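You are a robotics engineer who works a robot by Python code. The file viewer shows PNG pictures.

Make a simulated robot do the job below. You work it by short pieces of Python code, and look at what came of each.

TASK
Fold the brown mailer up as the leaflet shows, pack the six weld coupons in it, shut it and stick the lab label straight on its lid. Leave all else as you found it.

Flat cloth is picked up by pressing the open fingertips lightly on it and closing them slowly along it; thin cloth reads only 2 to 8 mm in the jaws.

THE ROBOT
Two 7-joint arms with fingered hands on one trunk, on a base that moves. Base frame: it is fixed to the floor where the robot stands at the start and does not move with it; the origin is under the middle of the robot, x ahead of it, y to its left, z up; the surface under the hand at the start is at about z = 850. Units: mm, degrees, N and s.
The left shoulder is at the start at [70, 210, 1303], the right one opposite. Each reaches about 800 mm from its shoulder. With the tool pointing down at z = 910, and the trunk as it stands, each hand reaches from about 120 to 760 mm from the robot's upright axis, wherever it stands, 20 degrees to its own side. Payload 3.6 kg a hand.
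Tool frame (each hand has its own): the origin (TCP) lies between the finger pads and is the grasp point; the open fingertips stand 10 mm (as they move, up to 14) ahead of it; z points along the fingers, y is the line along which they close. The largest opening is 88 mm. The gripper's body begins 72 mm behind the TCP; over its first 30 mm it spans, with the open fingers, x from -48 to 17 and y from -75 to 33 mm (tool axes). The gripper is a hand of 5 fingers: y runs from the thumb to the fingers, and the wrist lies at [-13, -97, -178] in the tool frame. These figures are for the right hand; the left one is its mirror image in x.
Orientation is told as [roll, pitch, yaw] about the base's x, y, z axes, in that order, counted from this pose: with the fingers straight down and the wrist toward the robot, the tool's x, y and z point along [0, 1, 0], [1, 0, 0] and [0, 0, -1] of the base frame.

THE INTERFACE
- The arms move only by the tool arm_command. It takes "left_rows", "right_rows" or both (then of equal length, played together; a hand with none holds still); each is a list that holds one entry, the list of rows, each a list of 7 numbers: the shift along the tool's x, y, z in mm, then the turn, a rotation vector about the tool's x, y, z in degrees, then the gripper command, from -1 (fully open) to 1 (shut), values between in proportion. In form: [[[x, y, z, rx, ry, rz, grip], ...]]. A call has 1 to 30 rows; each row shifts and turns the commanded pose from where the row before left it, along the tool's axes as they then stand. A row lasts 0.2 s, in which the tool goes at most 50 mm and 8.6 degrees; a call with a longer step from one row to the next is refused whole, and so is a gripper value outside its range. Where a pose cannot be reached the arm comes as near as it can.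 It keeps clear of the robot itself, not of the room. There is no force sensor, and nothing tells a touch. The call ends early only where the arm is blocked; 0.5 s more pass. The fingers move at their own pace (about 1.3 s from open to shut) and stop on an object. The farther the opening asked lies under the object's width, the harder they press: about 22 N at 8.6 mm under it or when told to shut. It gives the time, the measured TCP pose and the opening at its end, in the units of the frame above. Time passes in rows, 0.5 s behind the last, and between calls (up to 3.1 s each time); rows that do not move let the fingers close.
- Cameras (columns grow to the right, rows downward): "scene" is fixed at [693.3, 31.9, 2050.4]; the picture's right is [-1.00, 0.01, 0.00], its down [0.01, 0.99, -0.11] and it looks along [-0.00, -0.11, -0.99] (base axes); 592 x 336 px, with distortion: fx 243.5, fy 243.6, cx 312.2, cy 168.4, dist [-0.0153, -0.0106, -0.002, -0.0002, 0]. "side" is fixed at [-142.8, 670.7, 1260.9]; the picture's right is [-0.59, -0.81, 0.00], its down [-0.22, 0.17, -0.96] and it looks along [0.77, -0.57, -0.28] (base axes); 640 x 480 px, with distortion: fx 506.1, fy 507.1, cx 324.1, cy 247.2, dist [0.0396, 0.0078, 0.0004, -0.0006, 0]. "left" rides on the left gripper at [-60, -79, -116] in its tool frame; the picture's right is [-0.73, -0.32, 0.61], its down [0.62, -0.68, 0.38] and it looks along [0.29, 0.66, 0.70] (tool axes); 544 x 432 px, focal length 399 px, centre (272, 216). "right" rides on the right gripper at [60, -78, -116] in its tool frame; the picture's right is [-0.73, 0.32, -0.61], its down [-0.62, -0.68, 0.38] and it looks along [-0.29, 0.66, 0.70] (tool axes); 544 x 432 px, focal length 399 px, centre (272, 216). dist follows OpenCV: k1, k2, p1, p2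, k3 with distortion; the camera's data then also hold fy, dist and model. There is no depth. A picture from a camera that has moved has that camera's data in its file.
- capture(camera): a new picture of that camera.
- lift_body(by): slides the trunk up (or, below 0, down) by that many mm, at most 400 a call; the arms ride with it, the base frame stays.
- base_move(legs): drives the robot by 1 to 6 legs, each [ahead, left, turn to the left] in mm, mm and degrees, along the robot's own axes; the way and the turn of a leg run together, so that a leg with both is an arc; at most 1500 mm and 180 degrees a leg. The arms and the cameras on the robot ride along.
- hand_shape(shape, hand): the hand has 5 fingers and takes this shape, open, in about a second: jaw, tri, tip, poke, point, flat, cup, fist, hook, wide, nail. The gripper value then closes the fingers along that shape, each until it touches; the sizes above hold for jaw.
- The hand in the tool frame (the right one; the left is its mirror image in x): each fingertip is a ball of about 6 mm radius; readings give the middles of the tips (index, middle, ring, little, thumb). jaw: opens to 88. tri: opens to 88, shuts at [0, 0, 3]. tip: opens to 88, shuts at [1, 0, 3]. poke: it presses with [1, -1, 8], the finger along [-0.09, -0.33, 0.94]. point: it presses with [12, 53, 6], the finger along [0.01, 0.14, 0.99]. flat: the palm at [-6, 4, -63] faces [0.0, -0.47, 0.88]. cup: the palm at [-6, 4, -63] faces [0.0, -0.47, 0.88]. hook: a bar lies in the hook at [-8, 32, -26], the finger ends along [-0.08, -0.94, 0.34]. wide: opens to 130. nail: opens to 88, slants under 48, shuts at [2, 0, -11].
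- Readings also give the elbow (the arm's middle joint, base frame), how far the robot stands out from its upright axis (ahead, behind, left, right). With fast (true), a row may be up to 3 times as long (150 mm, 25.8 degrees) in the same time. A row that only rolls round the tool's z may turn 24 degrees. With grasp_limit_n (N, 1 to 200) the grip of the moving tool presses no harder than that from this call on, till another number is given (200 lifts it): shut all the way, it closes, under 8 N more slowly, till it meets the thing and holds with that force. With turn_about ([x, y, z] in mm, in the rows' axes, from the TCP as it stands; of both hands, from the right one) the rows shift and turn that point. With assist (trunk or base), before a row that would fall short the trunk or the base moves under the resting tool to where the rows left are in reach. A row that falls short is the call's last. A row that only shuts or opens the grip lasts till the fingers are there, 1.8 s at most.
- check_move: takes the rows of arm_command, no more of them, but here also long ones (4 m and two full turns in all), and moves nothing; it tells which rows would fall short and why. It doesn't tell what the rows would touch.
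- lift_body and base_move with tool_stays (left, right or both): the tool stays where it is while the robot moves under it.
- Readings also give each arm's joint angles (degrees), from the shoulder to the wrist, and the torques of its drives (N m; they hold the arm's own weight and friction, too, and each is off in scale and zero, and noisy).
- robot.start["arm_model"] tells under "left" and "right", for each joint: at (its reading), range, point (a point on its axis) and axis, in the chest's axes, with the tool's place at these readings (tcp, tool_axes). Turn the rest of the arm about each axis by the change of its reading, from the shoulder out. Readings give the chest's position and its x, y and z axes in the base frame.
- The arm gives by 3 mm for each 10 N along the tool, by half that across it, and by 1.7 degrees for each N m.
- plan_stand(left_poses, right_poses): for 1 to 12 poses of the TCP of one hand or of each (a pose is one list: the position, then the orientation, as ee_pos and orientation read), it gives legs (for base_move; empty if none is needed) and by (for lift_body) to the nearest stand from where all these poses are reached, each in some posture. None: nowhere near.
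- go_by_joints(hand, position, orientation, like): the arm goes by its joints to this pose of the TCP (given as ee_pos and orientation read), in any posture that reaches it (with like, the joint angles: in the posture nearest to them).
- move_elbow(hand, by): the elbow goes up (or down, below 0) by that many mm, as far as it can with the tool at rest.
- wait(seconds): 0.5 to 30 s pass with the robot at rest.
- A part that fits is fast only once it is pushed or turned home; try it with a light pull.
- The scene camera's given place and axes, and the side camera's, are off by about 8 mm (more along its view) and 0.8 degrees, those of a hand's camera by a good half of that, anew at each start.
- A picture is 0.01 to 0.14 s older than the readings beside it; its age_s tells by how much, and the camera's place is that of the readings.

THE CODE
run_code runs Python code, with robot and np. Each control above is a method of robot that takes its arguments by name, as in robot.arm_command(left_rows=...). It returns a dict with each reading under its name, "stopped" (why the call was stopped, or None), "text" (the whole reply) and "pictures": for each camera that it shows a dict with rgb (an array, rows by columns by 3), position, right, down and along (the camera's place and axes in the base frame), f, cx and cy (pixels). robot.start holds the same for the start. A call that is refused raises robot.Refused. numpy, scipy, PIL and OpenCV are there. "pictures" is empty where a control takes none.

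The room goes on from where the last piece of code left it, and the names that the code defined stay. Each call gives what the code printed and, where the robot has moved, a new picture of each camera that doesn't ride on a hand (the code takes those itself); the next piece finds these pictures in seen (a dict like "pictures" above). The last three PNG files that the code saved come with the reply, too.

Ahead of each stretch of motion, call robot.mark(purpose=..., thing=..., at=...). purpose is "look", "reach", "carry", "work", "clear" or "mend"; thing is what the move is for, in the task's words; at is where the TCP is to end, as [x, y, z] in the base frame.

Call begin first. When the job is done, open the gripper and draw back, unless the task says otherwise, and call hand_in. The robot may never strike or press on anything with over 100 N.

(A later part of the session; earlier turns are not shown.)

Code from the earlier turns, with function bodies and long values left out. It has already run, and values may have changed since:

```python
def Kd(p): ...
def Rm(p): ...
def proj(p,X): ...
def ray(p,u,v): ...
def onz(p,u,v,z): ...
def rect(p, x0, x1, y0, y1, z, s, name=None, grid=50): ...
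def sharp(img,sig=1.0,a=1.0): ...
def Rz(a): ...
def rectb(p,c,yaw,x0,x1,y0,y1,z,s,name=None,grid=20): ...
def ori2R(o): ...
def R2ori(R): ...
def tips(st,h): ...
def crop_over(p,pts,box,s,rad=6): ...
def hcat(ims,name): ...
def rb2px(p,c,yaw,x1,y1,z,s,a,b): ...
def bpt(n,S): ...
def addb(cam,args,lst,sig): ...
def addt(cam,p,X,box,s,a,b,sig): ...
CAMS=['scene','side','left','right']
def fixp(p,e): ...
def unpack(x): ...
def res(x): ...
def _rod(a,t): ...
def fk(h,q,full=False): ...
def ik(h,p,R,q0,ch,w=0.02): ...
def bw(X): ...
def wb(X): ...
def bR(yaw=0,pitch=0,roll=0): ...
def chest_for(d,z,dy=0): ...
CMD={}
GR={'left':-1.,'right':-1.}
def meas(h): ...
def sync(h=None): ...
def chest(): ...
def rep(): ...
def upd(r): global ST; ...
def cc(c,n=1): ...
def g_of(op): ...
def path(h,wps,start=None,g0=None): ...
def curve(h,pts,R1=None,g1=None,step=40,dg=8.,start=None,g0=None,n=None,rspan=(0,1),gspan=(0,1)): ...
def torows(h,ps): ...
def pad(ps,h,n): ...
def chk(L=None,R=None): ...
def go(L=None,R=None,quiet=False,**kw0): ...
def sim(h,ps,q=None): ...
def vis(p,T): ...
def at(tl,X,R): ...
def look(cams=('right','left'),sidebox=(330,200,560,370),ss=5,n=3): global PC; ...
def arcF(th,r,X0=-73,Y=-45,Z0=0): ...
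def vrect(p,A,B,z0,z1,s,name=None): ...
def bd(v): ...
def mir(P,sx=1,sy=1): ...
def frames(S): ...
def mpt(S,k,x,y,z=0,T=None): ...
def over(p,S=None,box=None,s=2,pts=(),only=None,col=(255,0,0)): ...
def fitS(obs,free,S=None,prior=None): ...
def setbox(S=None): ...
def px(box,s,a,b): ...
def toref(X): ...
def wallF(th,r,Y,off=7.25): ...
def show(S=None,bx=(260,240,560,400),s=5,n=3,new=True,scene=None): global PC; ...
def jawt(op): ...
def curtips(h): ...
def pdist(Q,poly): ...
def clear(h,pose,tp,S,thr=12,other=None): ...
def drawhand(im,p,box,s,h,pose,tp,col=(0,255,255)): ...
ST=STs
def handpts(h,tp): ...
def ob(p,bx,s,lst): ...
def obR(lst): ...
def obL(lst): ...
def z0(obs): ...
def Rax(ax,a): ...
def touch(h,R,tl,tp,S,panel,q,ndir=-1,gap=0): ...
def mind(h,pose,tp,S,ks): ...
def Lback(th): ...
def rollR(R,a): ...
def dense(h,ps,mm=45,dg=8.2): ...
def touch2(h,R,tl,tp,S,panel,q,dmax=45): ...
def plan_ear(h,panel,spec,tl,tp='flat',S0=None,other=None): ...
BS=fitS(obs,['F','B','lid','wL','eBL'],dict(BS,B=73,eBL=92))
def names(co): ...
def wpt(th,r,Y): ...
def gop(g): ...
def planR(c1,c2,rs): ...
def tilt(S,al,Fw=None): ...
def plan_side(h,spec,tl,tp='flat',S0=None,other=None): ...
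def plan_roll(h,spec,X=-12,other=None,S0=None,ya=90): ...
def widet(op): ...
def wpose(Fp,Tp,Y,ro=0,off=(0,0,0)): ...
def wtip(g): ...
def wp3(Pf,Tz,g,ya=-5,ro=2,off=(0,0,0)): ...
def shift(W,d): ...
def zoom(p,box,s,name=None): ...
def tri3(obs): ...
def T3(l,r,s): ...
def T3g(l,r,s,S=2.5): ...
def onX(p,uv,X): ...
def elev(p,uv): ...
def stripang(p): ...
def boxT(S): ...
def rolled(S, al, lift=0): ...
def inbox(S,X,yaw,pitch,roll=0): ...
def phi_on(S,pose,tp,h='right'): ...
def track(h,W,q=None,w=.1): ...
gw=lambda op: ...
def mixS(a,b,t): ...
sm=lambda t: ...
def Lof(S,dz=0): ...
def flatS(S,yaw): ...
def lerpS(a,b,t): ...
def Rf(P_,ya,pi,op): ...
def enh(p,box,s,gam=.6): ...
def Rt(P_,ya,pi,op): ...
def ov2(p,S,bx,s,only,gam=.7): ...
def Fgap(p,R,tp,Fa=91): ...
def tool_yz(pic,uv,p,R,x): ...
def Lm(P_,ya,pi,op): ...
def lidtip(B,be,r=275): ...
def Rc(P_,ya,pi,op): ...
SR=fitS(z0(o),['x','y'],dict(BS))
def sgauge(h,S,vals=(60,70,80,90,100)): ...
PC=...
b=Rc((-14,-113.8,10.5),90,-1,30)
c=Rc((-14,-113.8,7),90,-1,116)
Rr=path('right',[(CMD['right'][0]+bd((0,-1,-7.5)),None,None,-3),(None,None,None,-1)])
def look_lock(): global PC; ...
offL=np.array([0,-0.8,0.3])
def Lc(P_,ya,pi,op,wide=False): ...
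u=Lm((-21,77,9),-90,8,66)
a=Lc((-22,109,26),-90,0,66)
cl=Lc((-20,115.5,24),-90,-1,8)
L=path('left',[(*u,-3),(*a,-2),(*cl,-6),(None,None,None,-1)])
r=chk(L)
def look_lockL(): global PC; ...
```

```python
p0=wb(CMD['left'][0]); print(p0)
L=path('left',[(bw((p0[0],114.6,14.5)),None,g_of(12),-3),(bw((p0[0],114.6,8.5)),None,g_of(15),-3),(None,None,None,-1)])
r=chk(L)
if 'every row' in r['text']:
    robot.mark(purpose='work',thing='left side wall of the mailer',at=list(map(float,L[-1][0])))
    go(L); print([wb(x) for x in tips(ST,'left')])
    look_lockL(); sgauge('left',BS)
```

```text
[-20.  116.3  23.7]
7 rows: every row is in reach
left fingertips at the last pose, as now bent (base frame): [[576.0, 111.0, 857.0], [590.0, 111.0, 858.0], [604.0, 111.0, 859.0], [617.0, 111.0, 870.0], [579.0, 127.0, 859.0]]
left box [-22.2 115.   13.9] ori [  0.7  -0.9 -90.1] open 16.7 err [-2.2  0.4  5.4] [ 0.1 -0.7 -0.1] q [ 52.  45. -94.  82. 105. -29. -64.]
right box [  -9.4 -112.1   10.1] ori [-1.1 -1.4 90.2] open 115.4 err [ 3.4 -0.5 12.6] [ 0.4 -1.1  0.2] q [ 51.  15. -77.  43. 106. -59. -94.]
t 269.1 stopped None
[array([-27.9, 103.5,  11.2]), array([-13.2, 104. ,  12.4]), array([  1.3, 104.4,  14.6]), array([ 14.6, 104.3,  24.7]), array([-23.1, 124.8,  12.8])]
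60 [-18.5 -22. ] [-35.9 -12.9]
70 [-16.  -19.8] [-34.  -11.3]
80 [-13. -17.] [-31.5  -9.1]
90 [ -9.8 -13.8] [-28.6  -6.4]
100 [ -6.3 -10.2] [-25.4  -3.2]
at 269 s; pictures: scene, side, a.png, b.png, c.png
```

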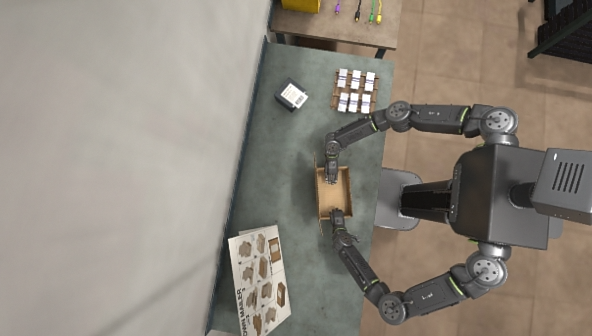

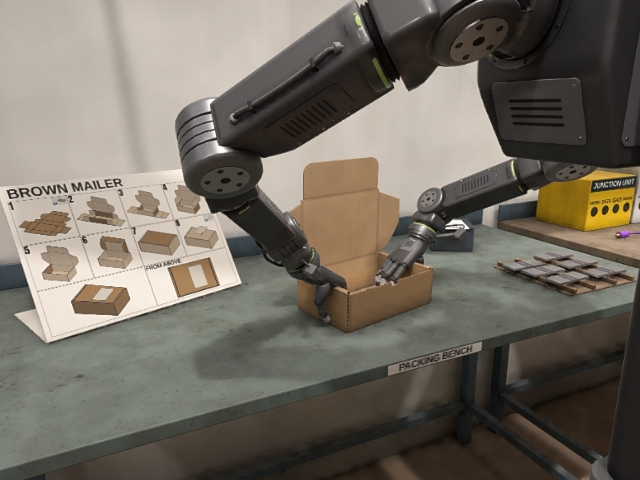

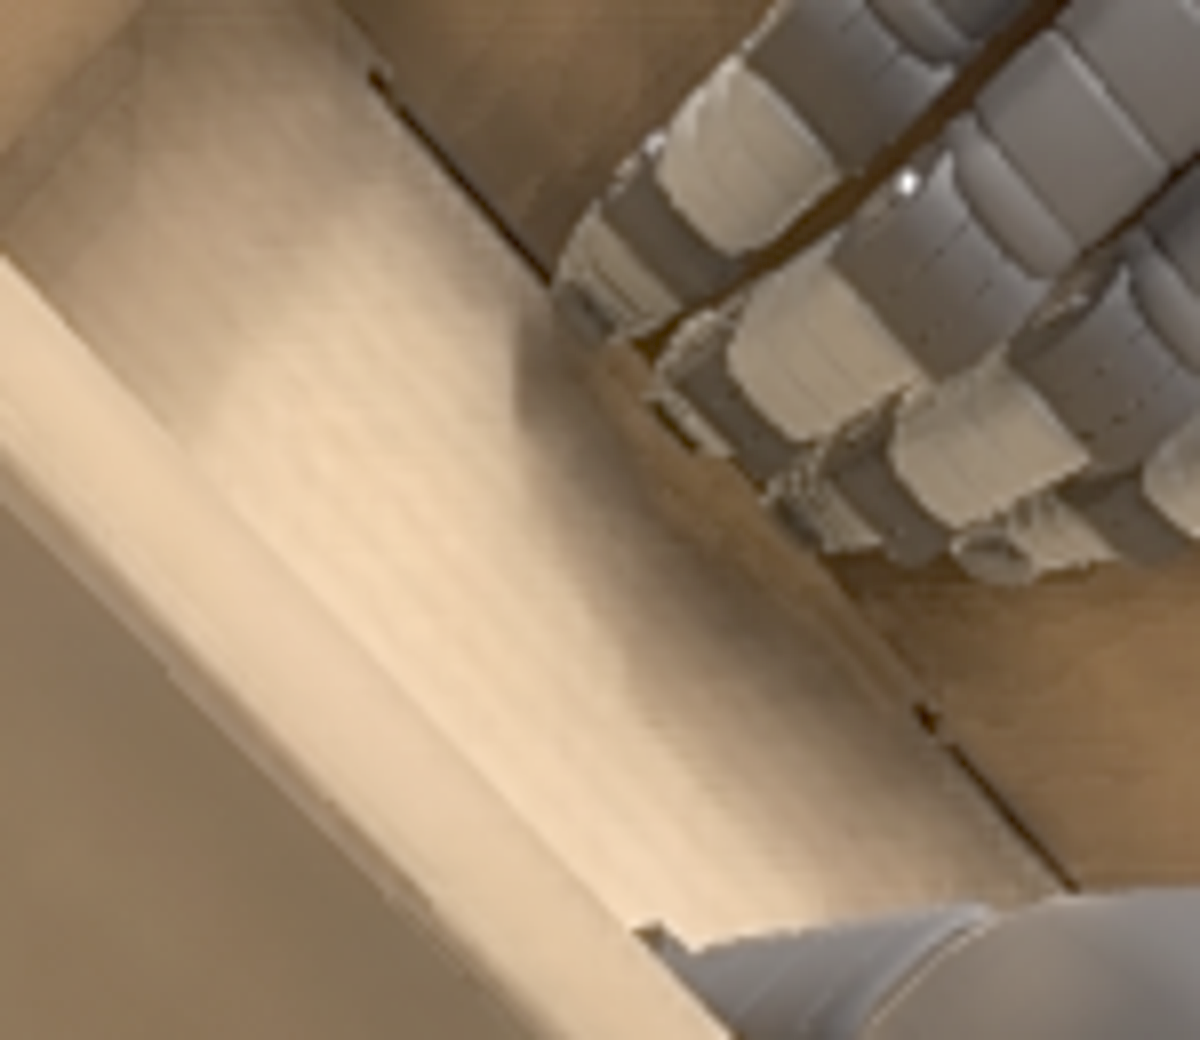

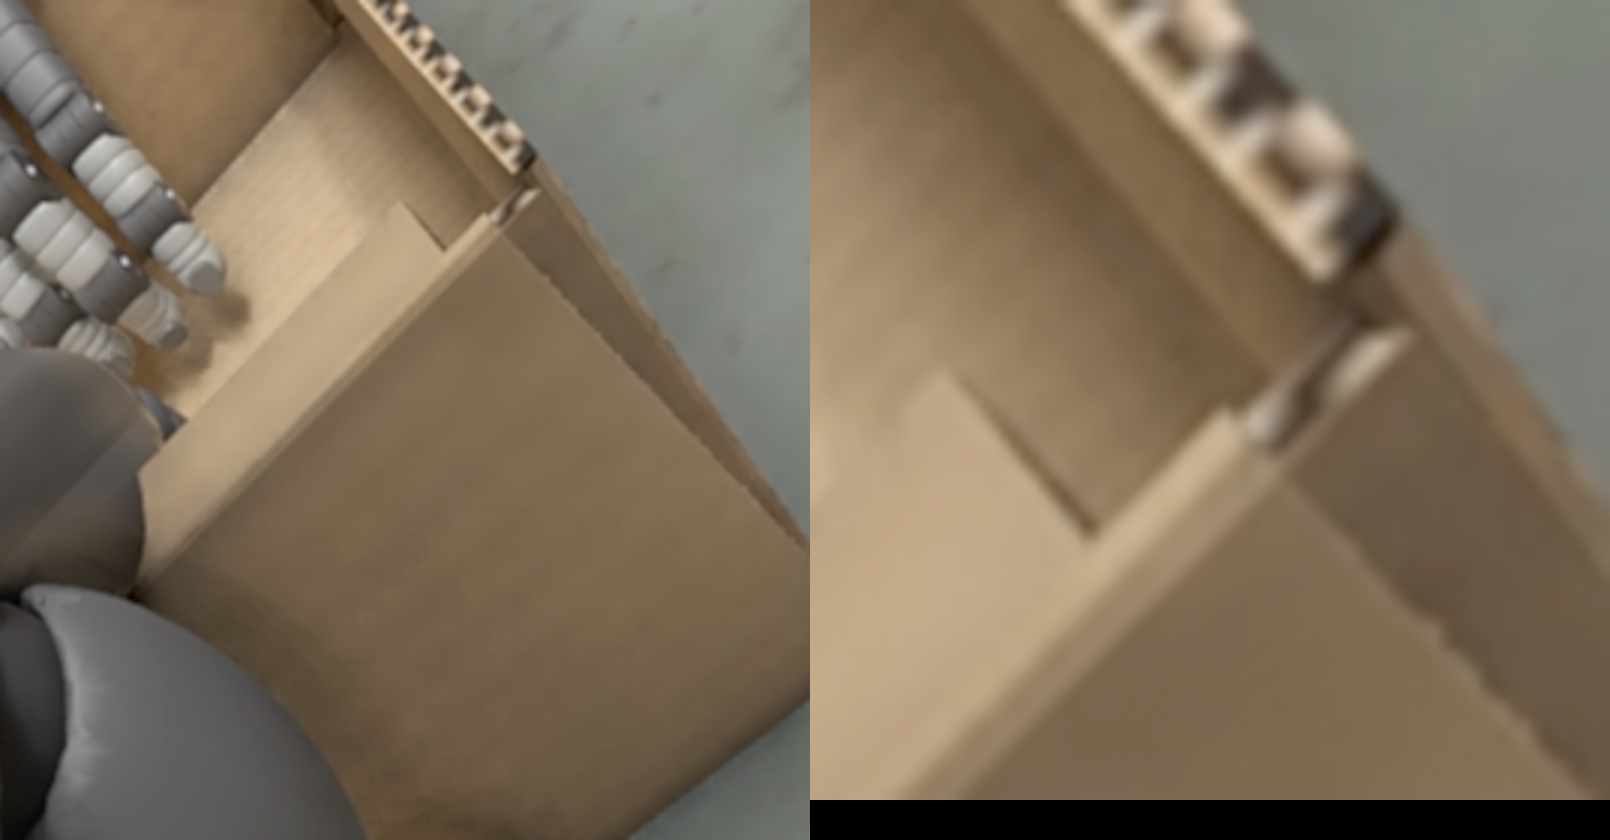

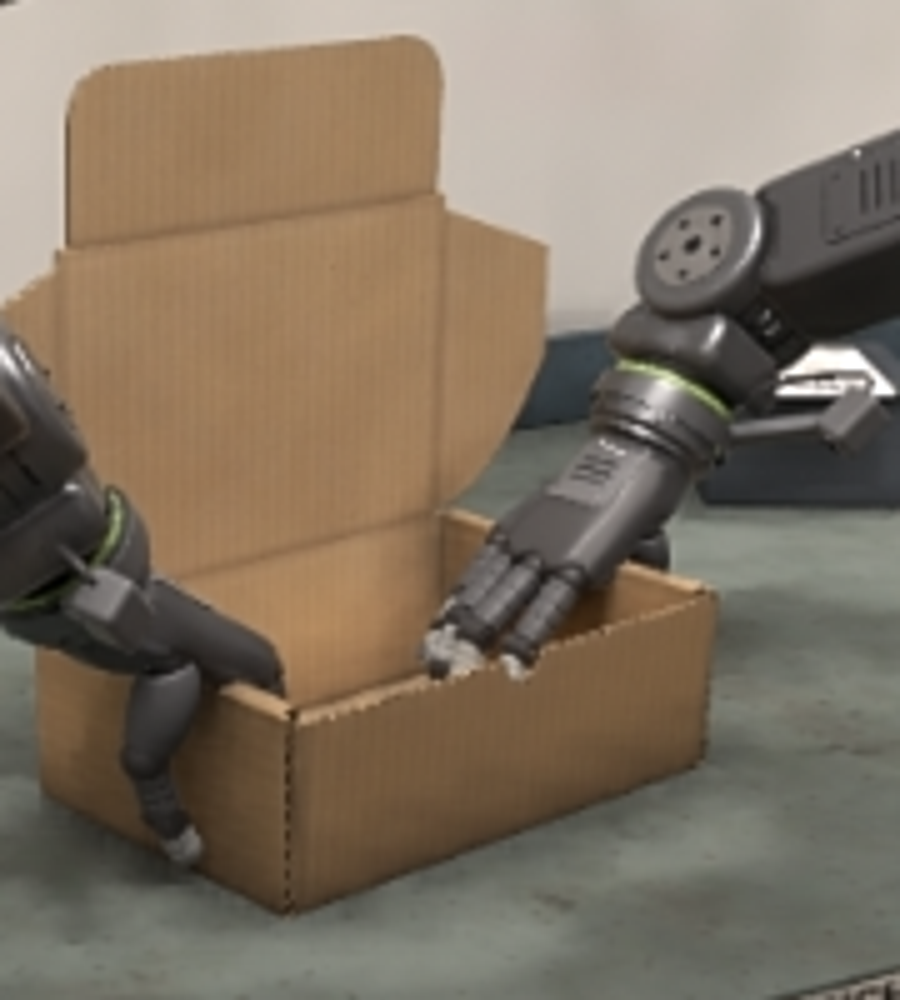

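```python
robot.mark(purpose='work',thing='left side wall of the mailer',at=list(map(float,bw((-20,114.6,-2.5)))))
upd(robot.hand_shape(shape='wide',hand='left')); GR['left']=-1.0
L=path('left',[(bw((-20,115,-2.5)),None,-1.0,-4),(None,None,None,-1)])
r=chk(L)
if 'every row' in r['text']:
    go(L); print([wb(x) for x in tips(ST,'left')])
    look_lockL(); sgauge('left',BS)
```

```text
5 rows: every row is in reach
left fingertips at the last pose, as now bent (base frame): [[578.0, 52.0, 861.0], [592.0, 53.0, 859.0], [606.0, 56.0, 861.0], [623.0, 63.0, 877.0], [577.0, 191.0, 858.0]]
left box [-20.2 113.1  10.4] ori [  1.7  -1.4 -89.8] open 129.1 err [-0.2 -1.9 12.9] [-0.4 -1.7  0.3] q [ 51.  45. -93.  81. 105. -28. -65.]
right box [ -10.  -112.9    9.6] ori [-0.7 -1.4 90.2] open 115.4 err [ 2.8 -1.3 12.1] [ 0.4 -0.7  0.2] q [ 51.  15. -77.  42. 106. -59. -95.]
t 271.2 stopped None
[array([-24.7,  41.4,  23.8]), array([-11.3,  42.6,  23.6]), array([ 3.2, 41.9, 26.3]), array([18.4, 49.9, 44.2]), array([-20.8, 184.1,  21.4])]
60 [-19.2 -22.4] [-37.2 -12.6]
70 [-16.4 -20. ] [-35.  -10.8]
80 [-13.3 -17. ] [-32.4  -8.4]
90 [ -9.8 -13.6] [-29.3  -5.5]
100 [-6.2 -9.8] [-25.9  -2.1]
at 271 s; pictures: scene, side, a.png, b.png, c.png
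```

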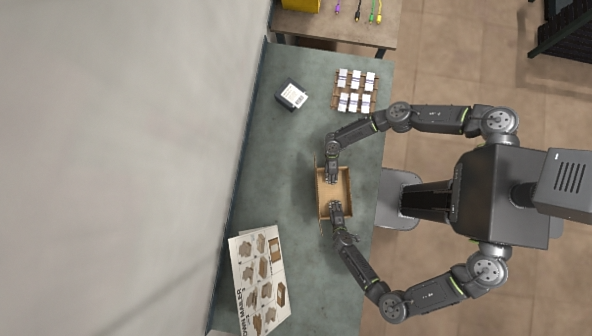

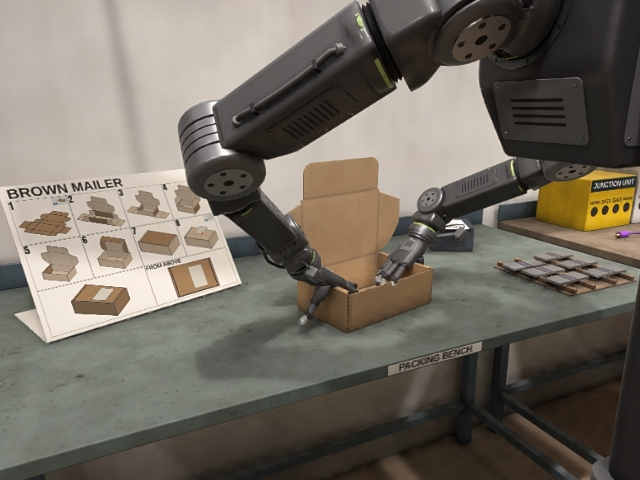

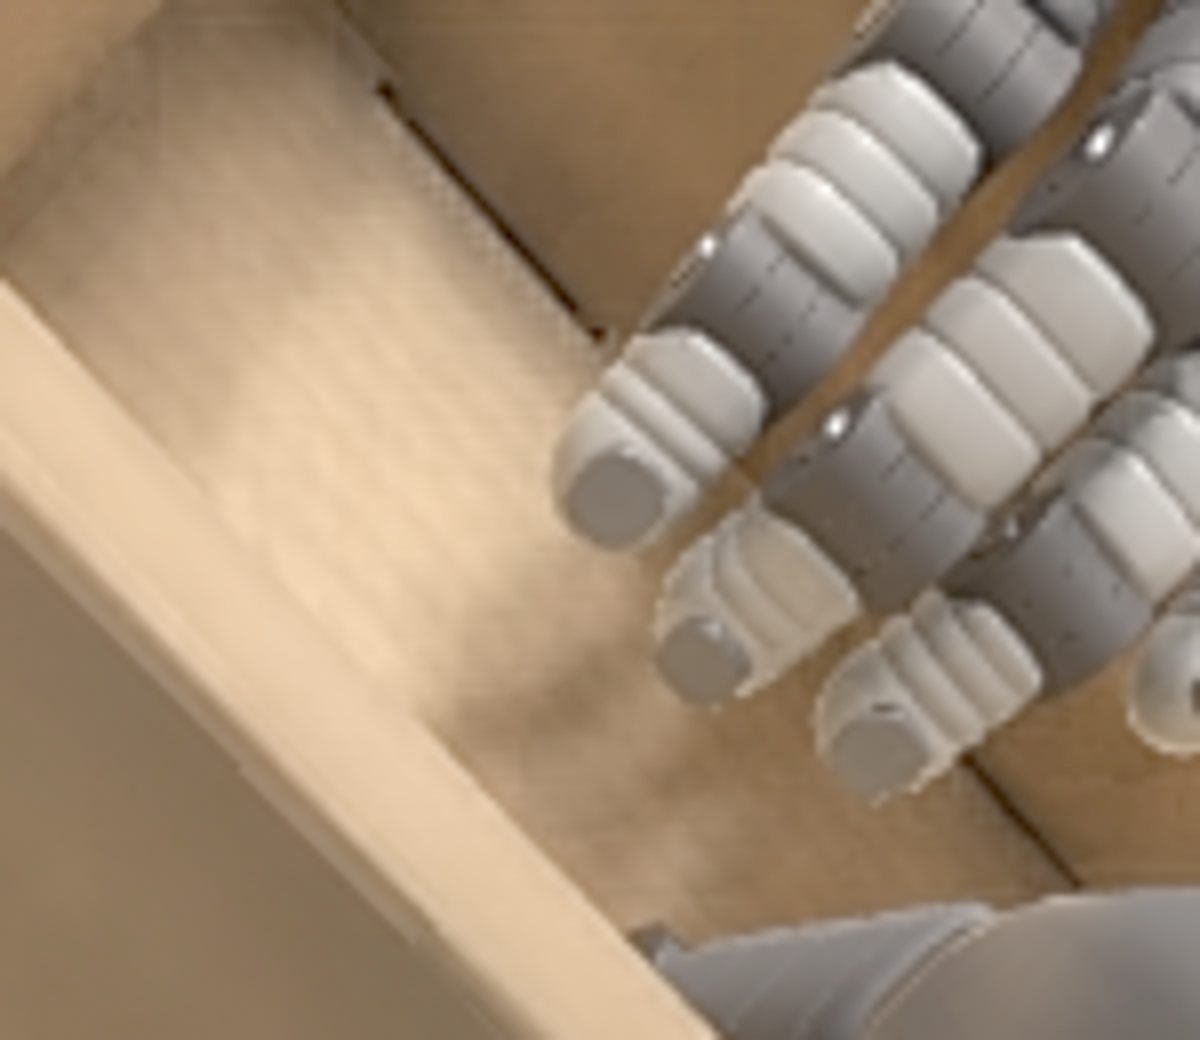

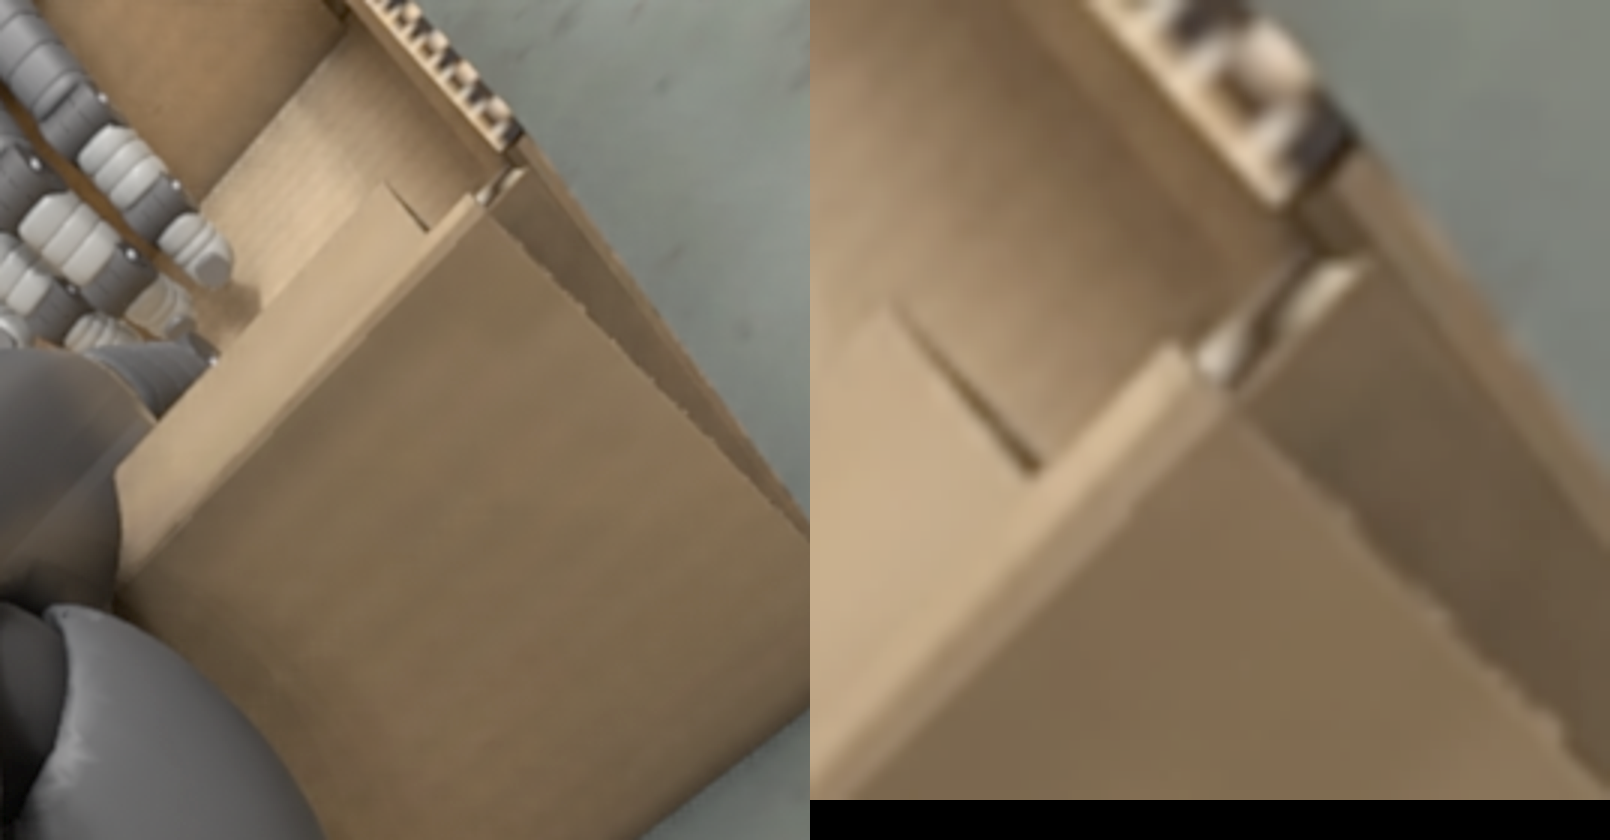

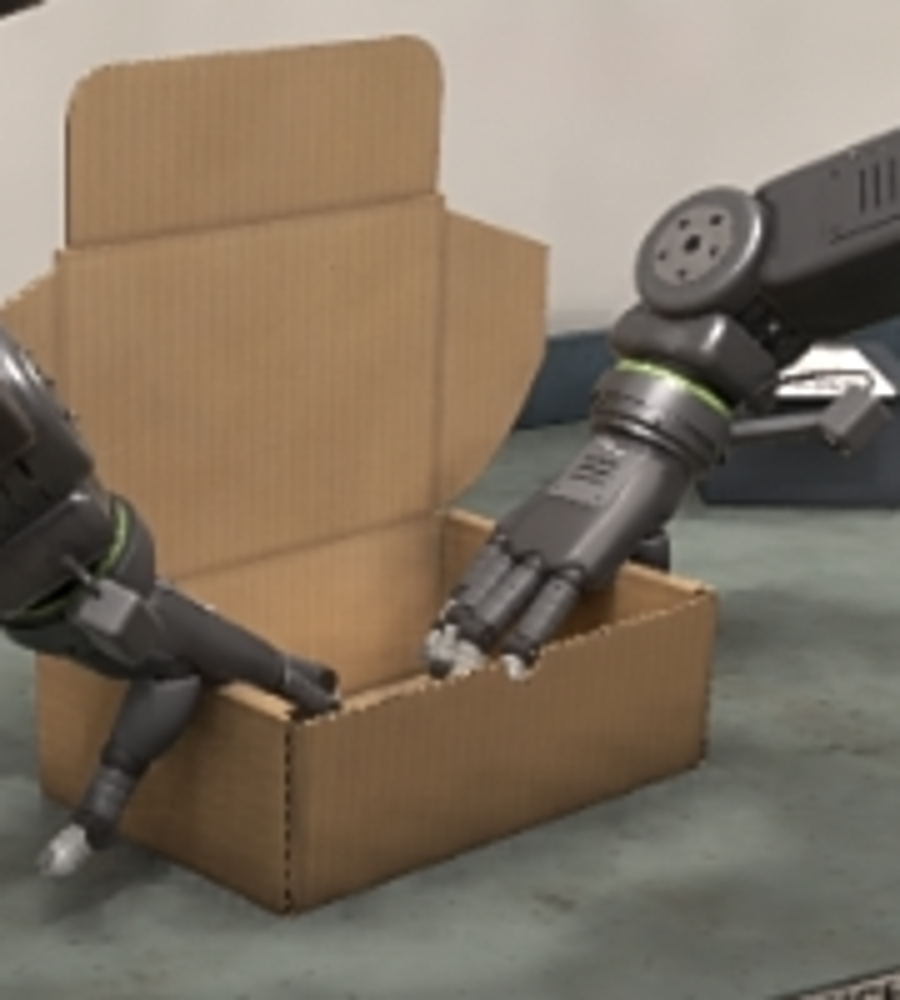

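```python
hcat([enh(PC['right'],(130,0,400,280),3,.7),enh(PC['right'],(205,0,285,80),10,.7)],'b.png')
enh(PC['left'],(130,0,260,100),9,.6).save('a.png'); sgauge('right',SR)
enh(PC['scene'],(305,155,365,230),14,.8).save('c.png')
```

```text
60 [ 19.5 -21.8] [ 37.6 -11.8]
70 [ 17.  -18.8] [35.8 -9.4]
80 [ 14.1 -15.4] [33.4 -6.5]
90 [ 10.9 -11.5] [30.5 -3.1]
100 [ 7.4 -7.4] [27.3  0.7]
at 271 s; pictures: b.png, a.png, c.png
```

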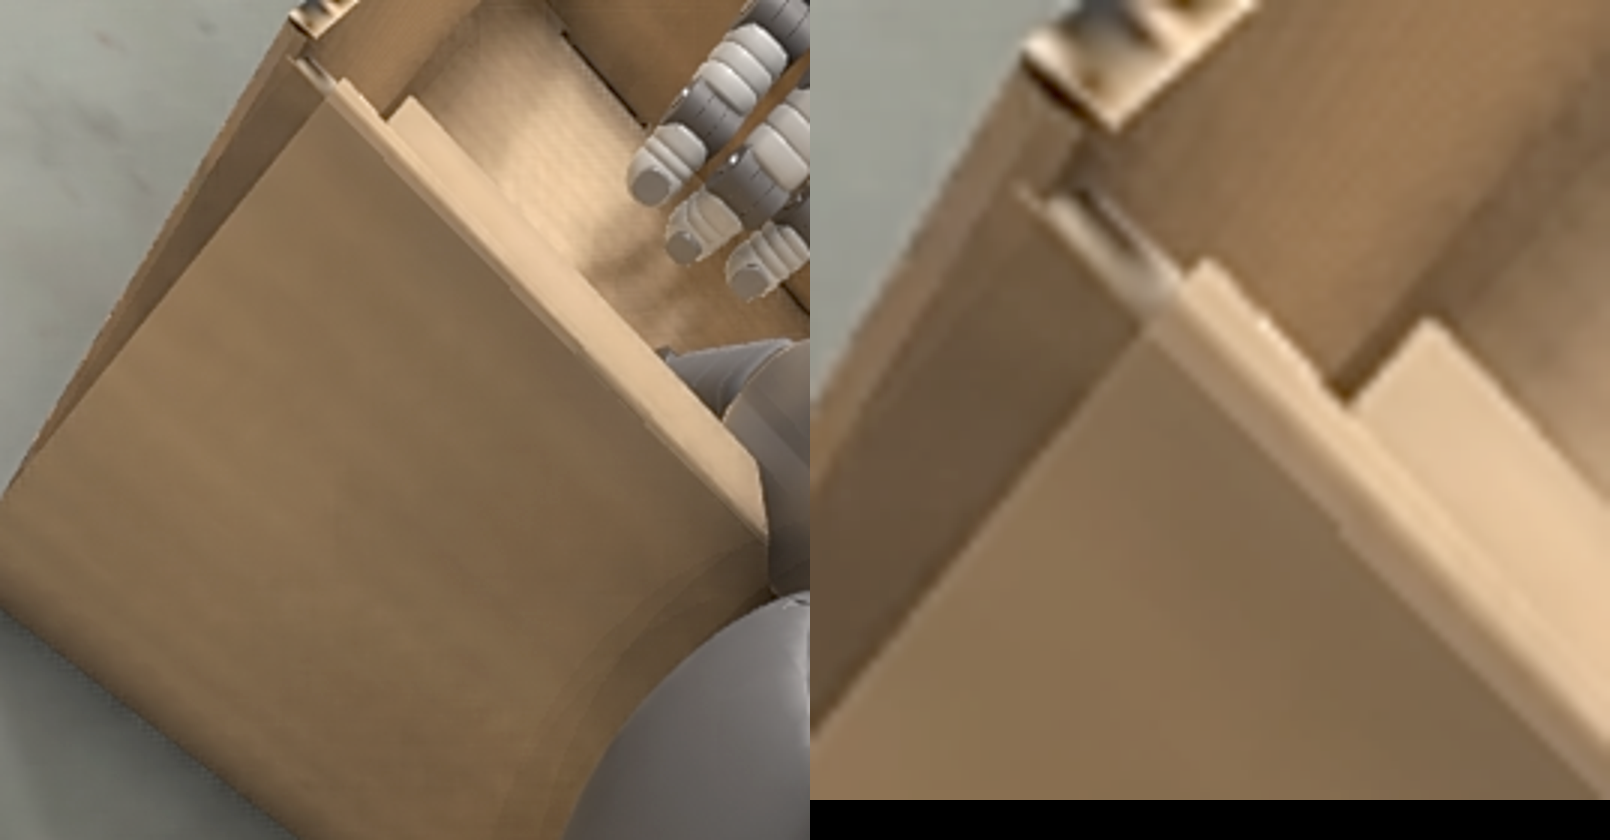

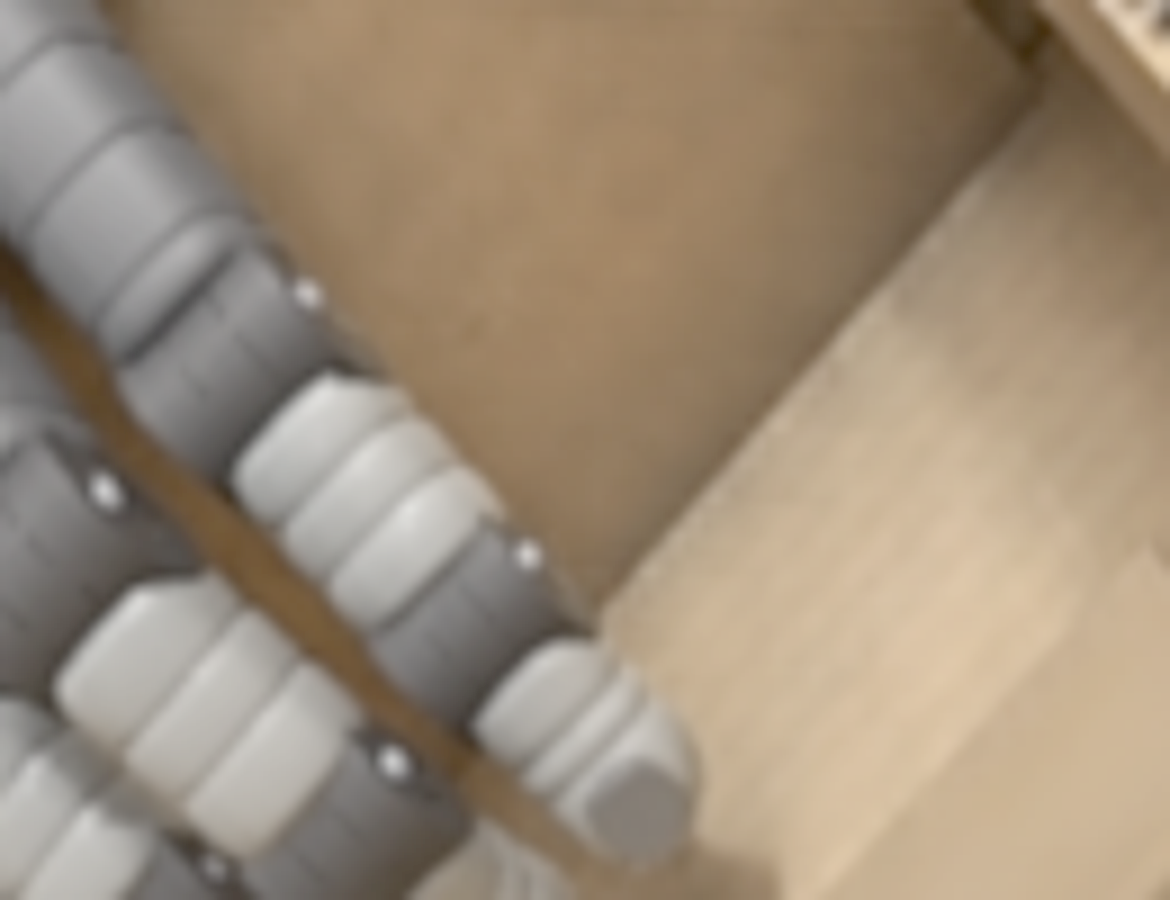

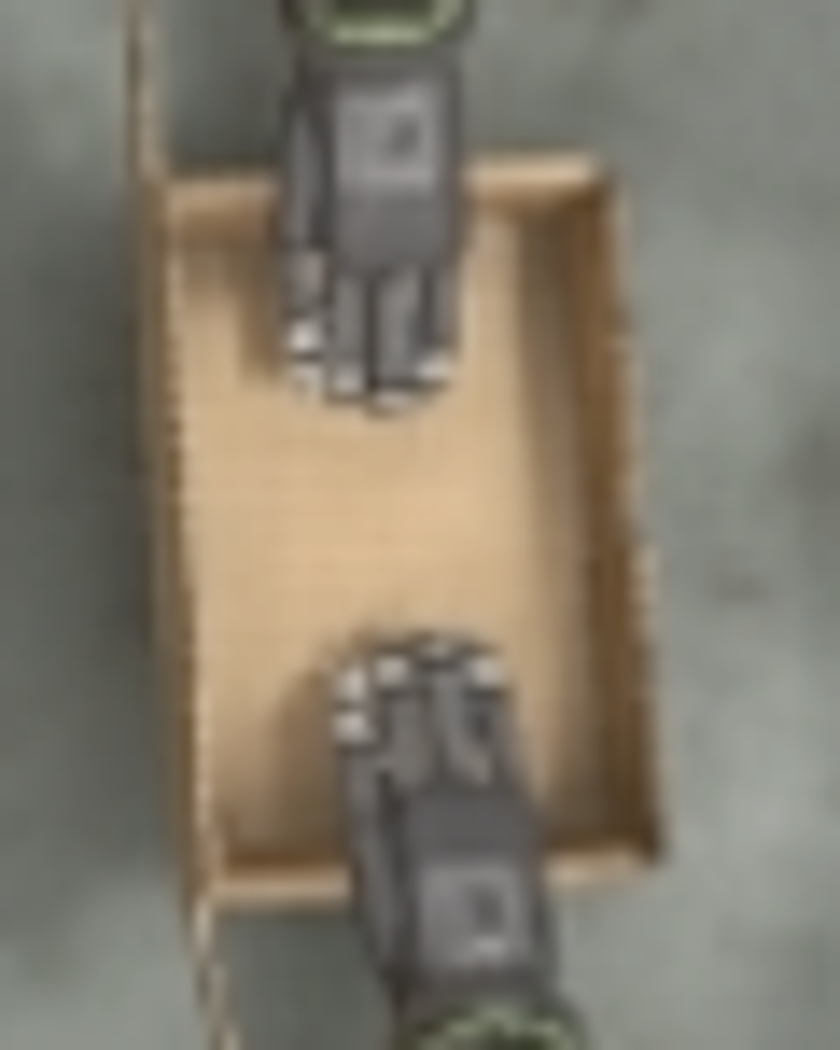

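```python
L=path('left',[(bw((-20,115,8)),None,gw(95),-2),(bw((-20,115.3,9.5)),None,gw(24),-4),(bw((-20,115.6,17)),None,gw(10),-3),(None,None,None,-1)])
r=chk(L)
if 'every row' in r['text']:
    robot.mark(purpose='mend',thing='left side wall of the mailer',at=list(map(float,L[-1][0])))
    go(L); print([wb(x) for x in tips(ST,'left')])
    look_lockL(); sgauge('left',BS); enh(PC['right'],(305,0,365,50),20,.6).save('c.png')
```

```text
10 rows: every row is in reach
left fingertips at the last pose, as now bent (base frame): [[578.0, 51.0, 881.0], [592.0, 52.0, 880.0], [606.0, 53.0, 883.0], [622.0, 61.0, 900.0], [577.0, 193.0, 880.0]]
left box [-20.6 116.6  16.5] ori [  0.1  -0.8 -89.9] open 11.1 err [-0.6  1.  -0.5] [ 0.2 -0.1  0.1] q [ 53.  46. -94.  82. 106. -30. -64.]
right box [  -9.4 -112.    10.5] ori [-1.  -1.4 90.2] open 115.4 err [ 3.4 -0.4 13. ] [ 0.4 -1.   0.2] q [ 51.  15. -77.  43. 106. -59. -94.]
t 277.3 stopped None
[array([-25.3, 106.3,  14.3]), array([-11.6, 105.8,  13.3]), array([  2.9, 107.2,  17.3]), array([ 15.5, 107.6,  27.2]), array([-21.9, 126.2,  15. ])]
60 [-18.1 -21.5] [-35.2 -12.9]
70 [-15.8 -19.4] [-33.5 -11.3]
80 [-13.1 -16.7] [-31.2  -9.2]
90 [-10.1 -13.5] [-28.6  -6.6]
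100 [ -6.9 -10.1] [-25.7  -3.5]
at 277 s; pictures: scene, side, a.png, b.png, c.png
```

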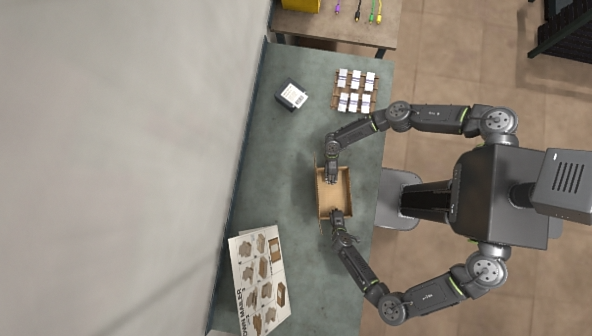

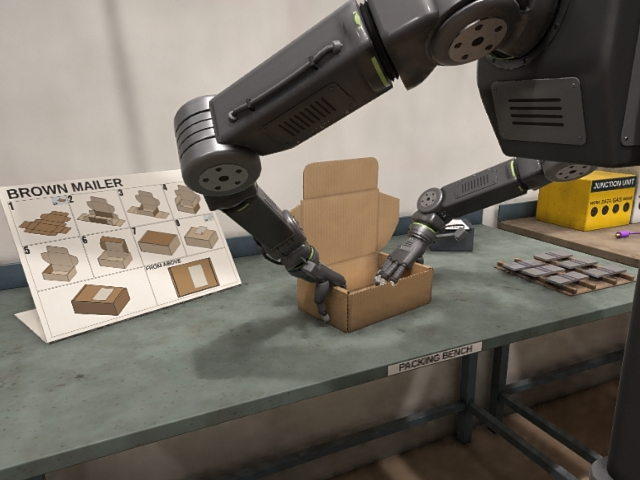

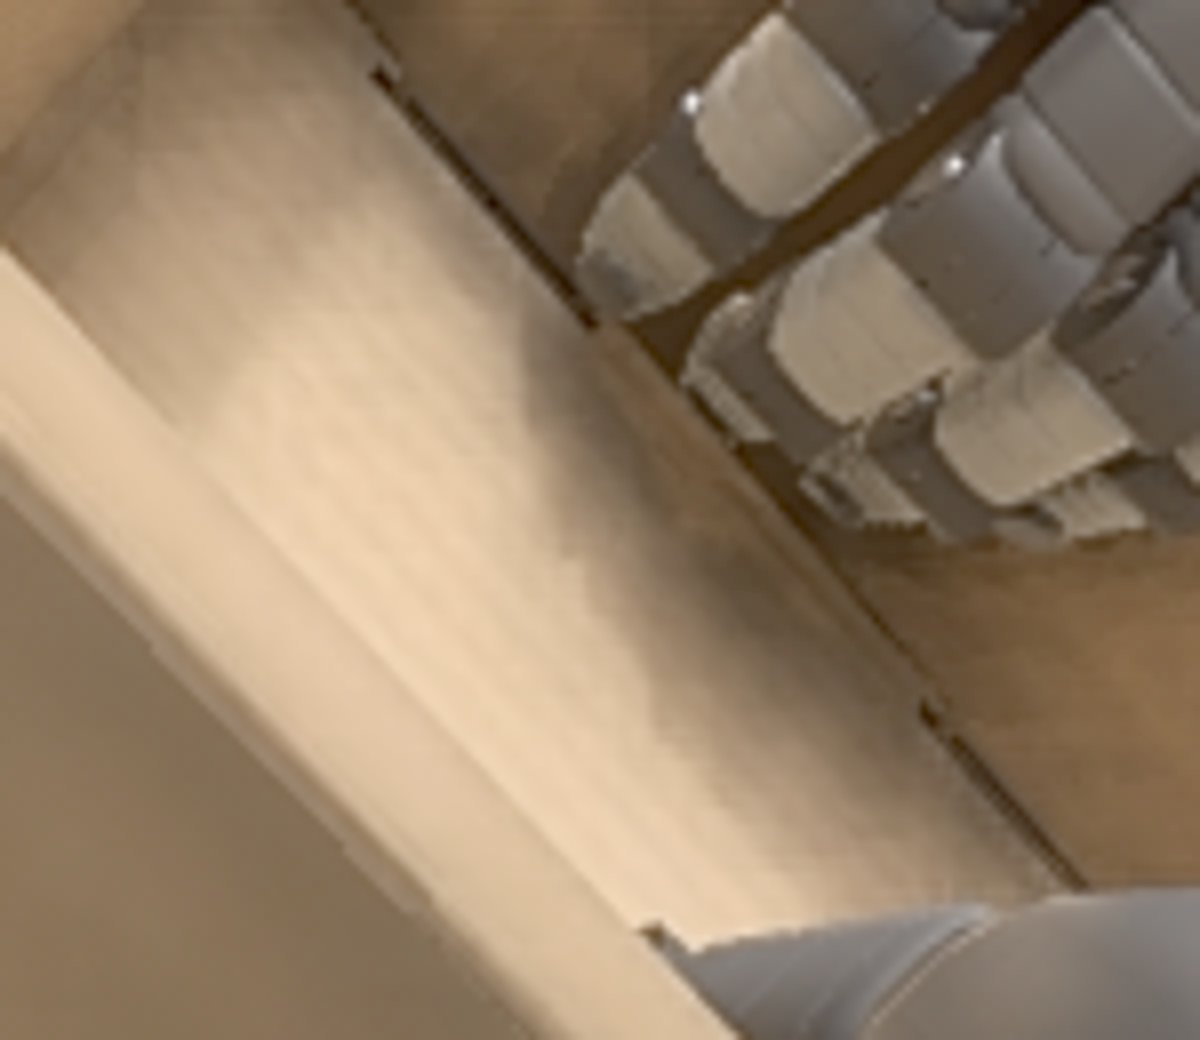

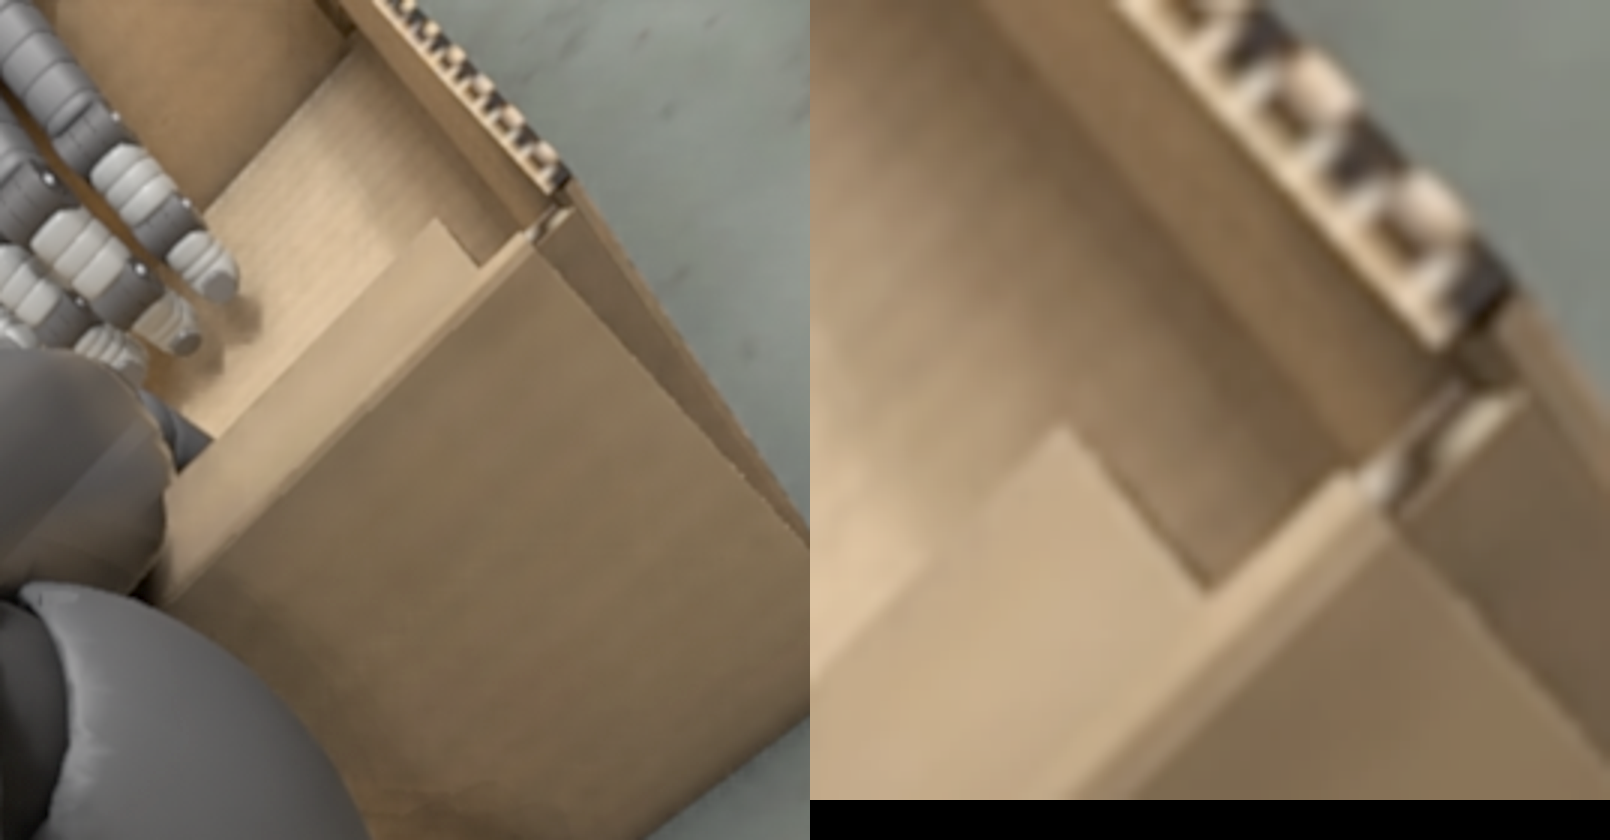

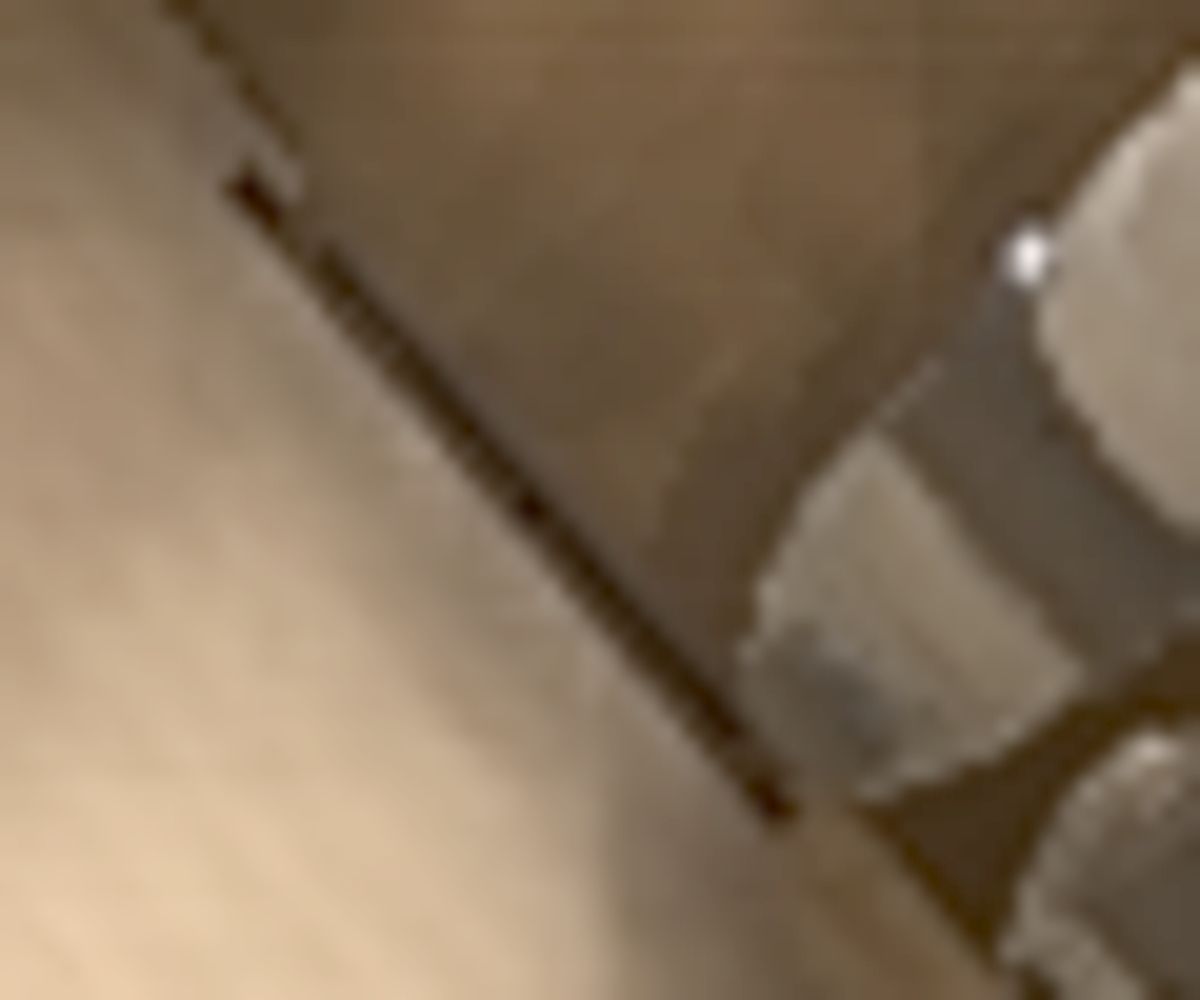

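```python
L=path('left',[(bw((-20,115.9,7.5)),None,gw(10),-4),(None,None,None,-1)])
r=chk(L)
if 'every row' in r['text']:
    robot.mark(purpose='work',thing='left side wall of the mailer',at=list(map(float,L[-1][0])))
    go(L); print([wb(x) for x in tips(ST,'left')])
    look_lockL(); sgauge('left',BS); enh(PC['right'],(305,0,365,50),20,.6).save('c.png')
```

```text
5 rows: every row is in reach
left fingertips at the last pose, as now bent (base frame): [[575.0, 112.0, 856.0], [589.0, 112.0, 856.0], [603.0, 115.0, 859.0], [616.0, 115.0, 869.0], [579.0, 132.0, 856.0]]
left box [-20.1 114.7  12.4] ori [  0.8  -0.9 -90. ] open 8.4 err [-0.1 -1.2  4.9] [ 0.1 -0.8  0. ] q [ 52.  45. -94.  81. 106. -29. -64.]
right box [  -9.8 -112.1   10.5] ori [-0.9 -1.3 90.2] open 115.4 err [ 3.  -0.5 13. ] [ 0.3 -0.9  0.2] q [ 51.  15. -77.  43. 106. -59. -95.]
t 279.0 stopped None
[array([-25.2, 105.8,   9.5]), array([-11.6, 104.2,   9.5]), array([  3.4, 105.3,  13.5]), array([ 15.9, 105.7,  23.5]), array([-19.8, 125.6,   9.1])]
60 [-19.  -22.2] [-36.8 -12.7]
70 [-16.5 -19.7] [-34.9 -10.9]
80 [-13.6 -16.7] [-32.5  -8.5]
90 [-10.4 -13.2] [-29.7  -5.5]
100 [-6.9 -9.5] [-26.5  -2.2]
at 279 s; pictures: scene, side, a.png, b.png, c.png
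```

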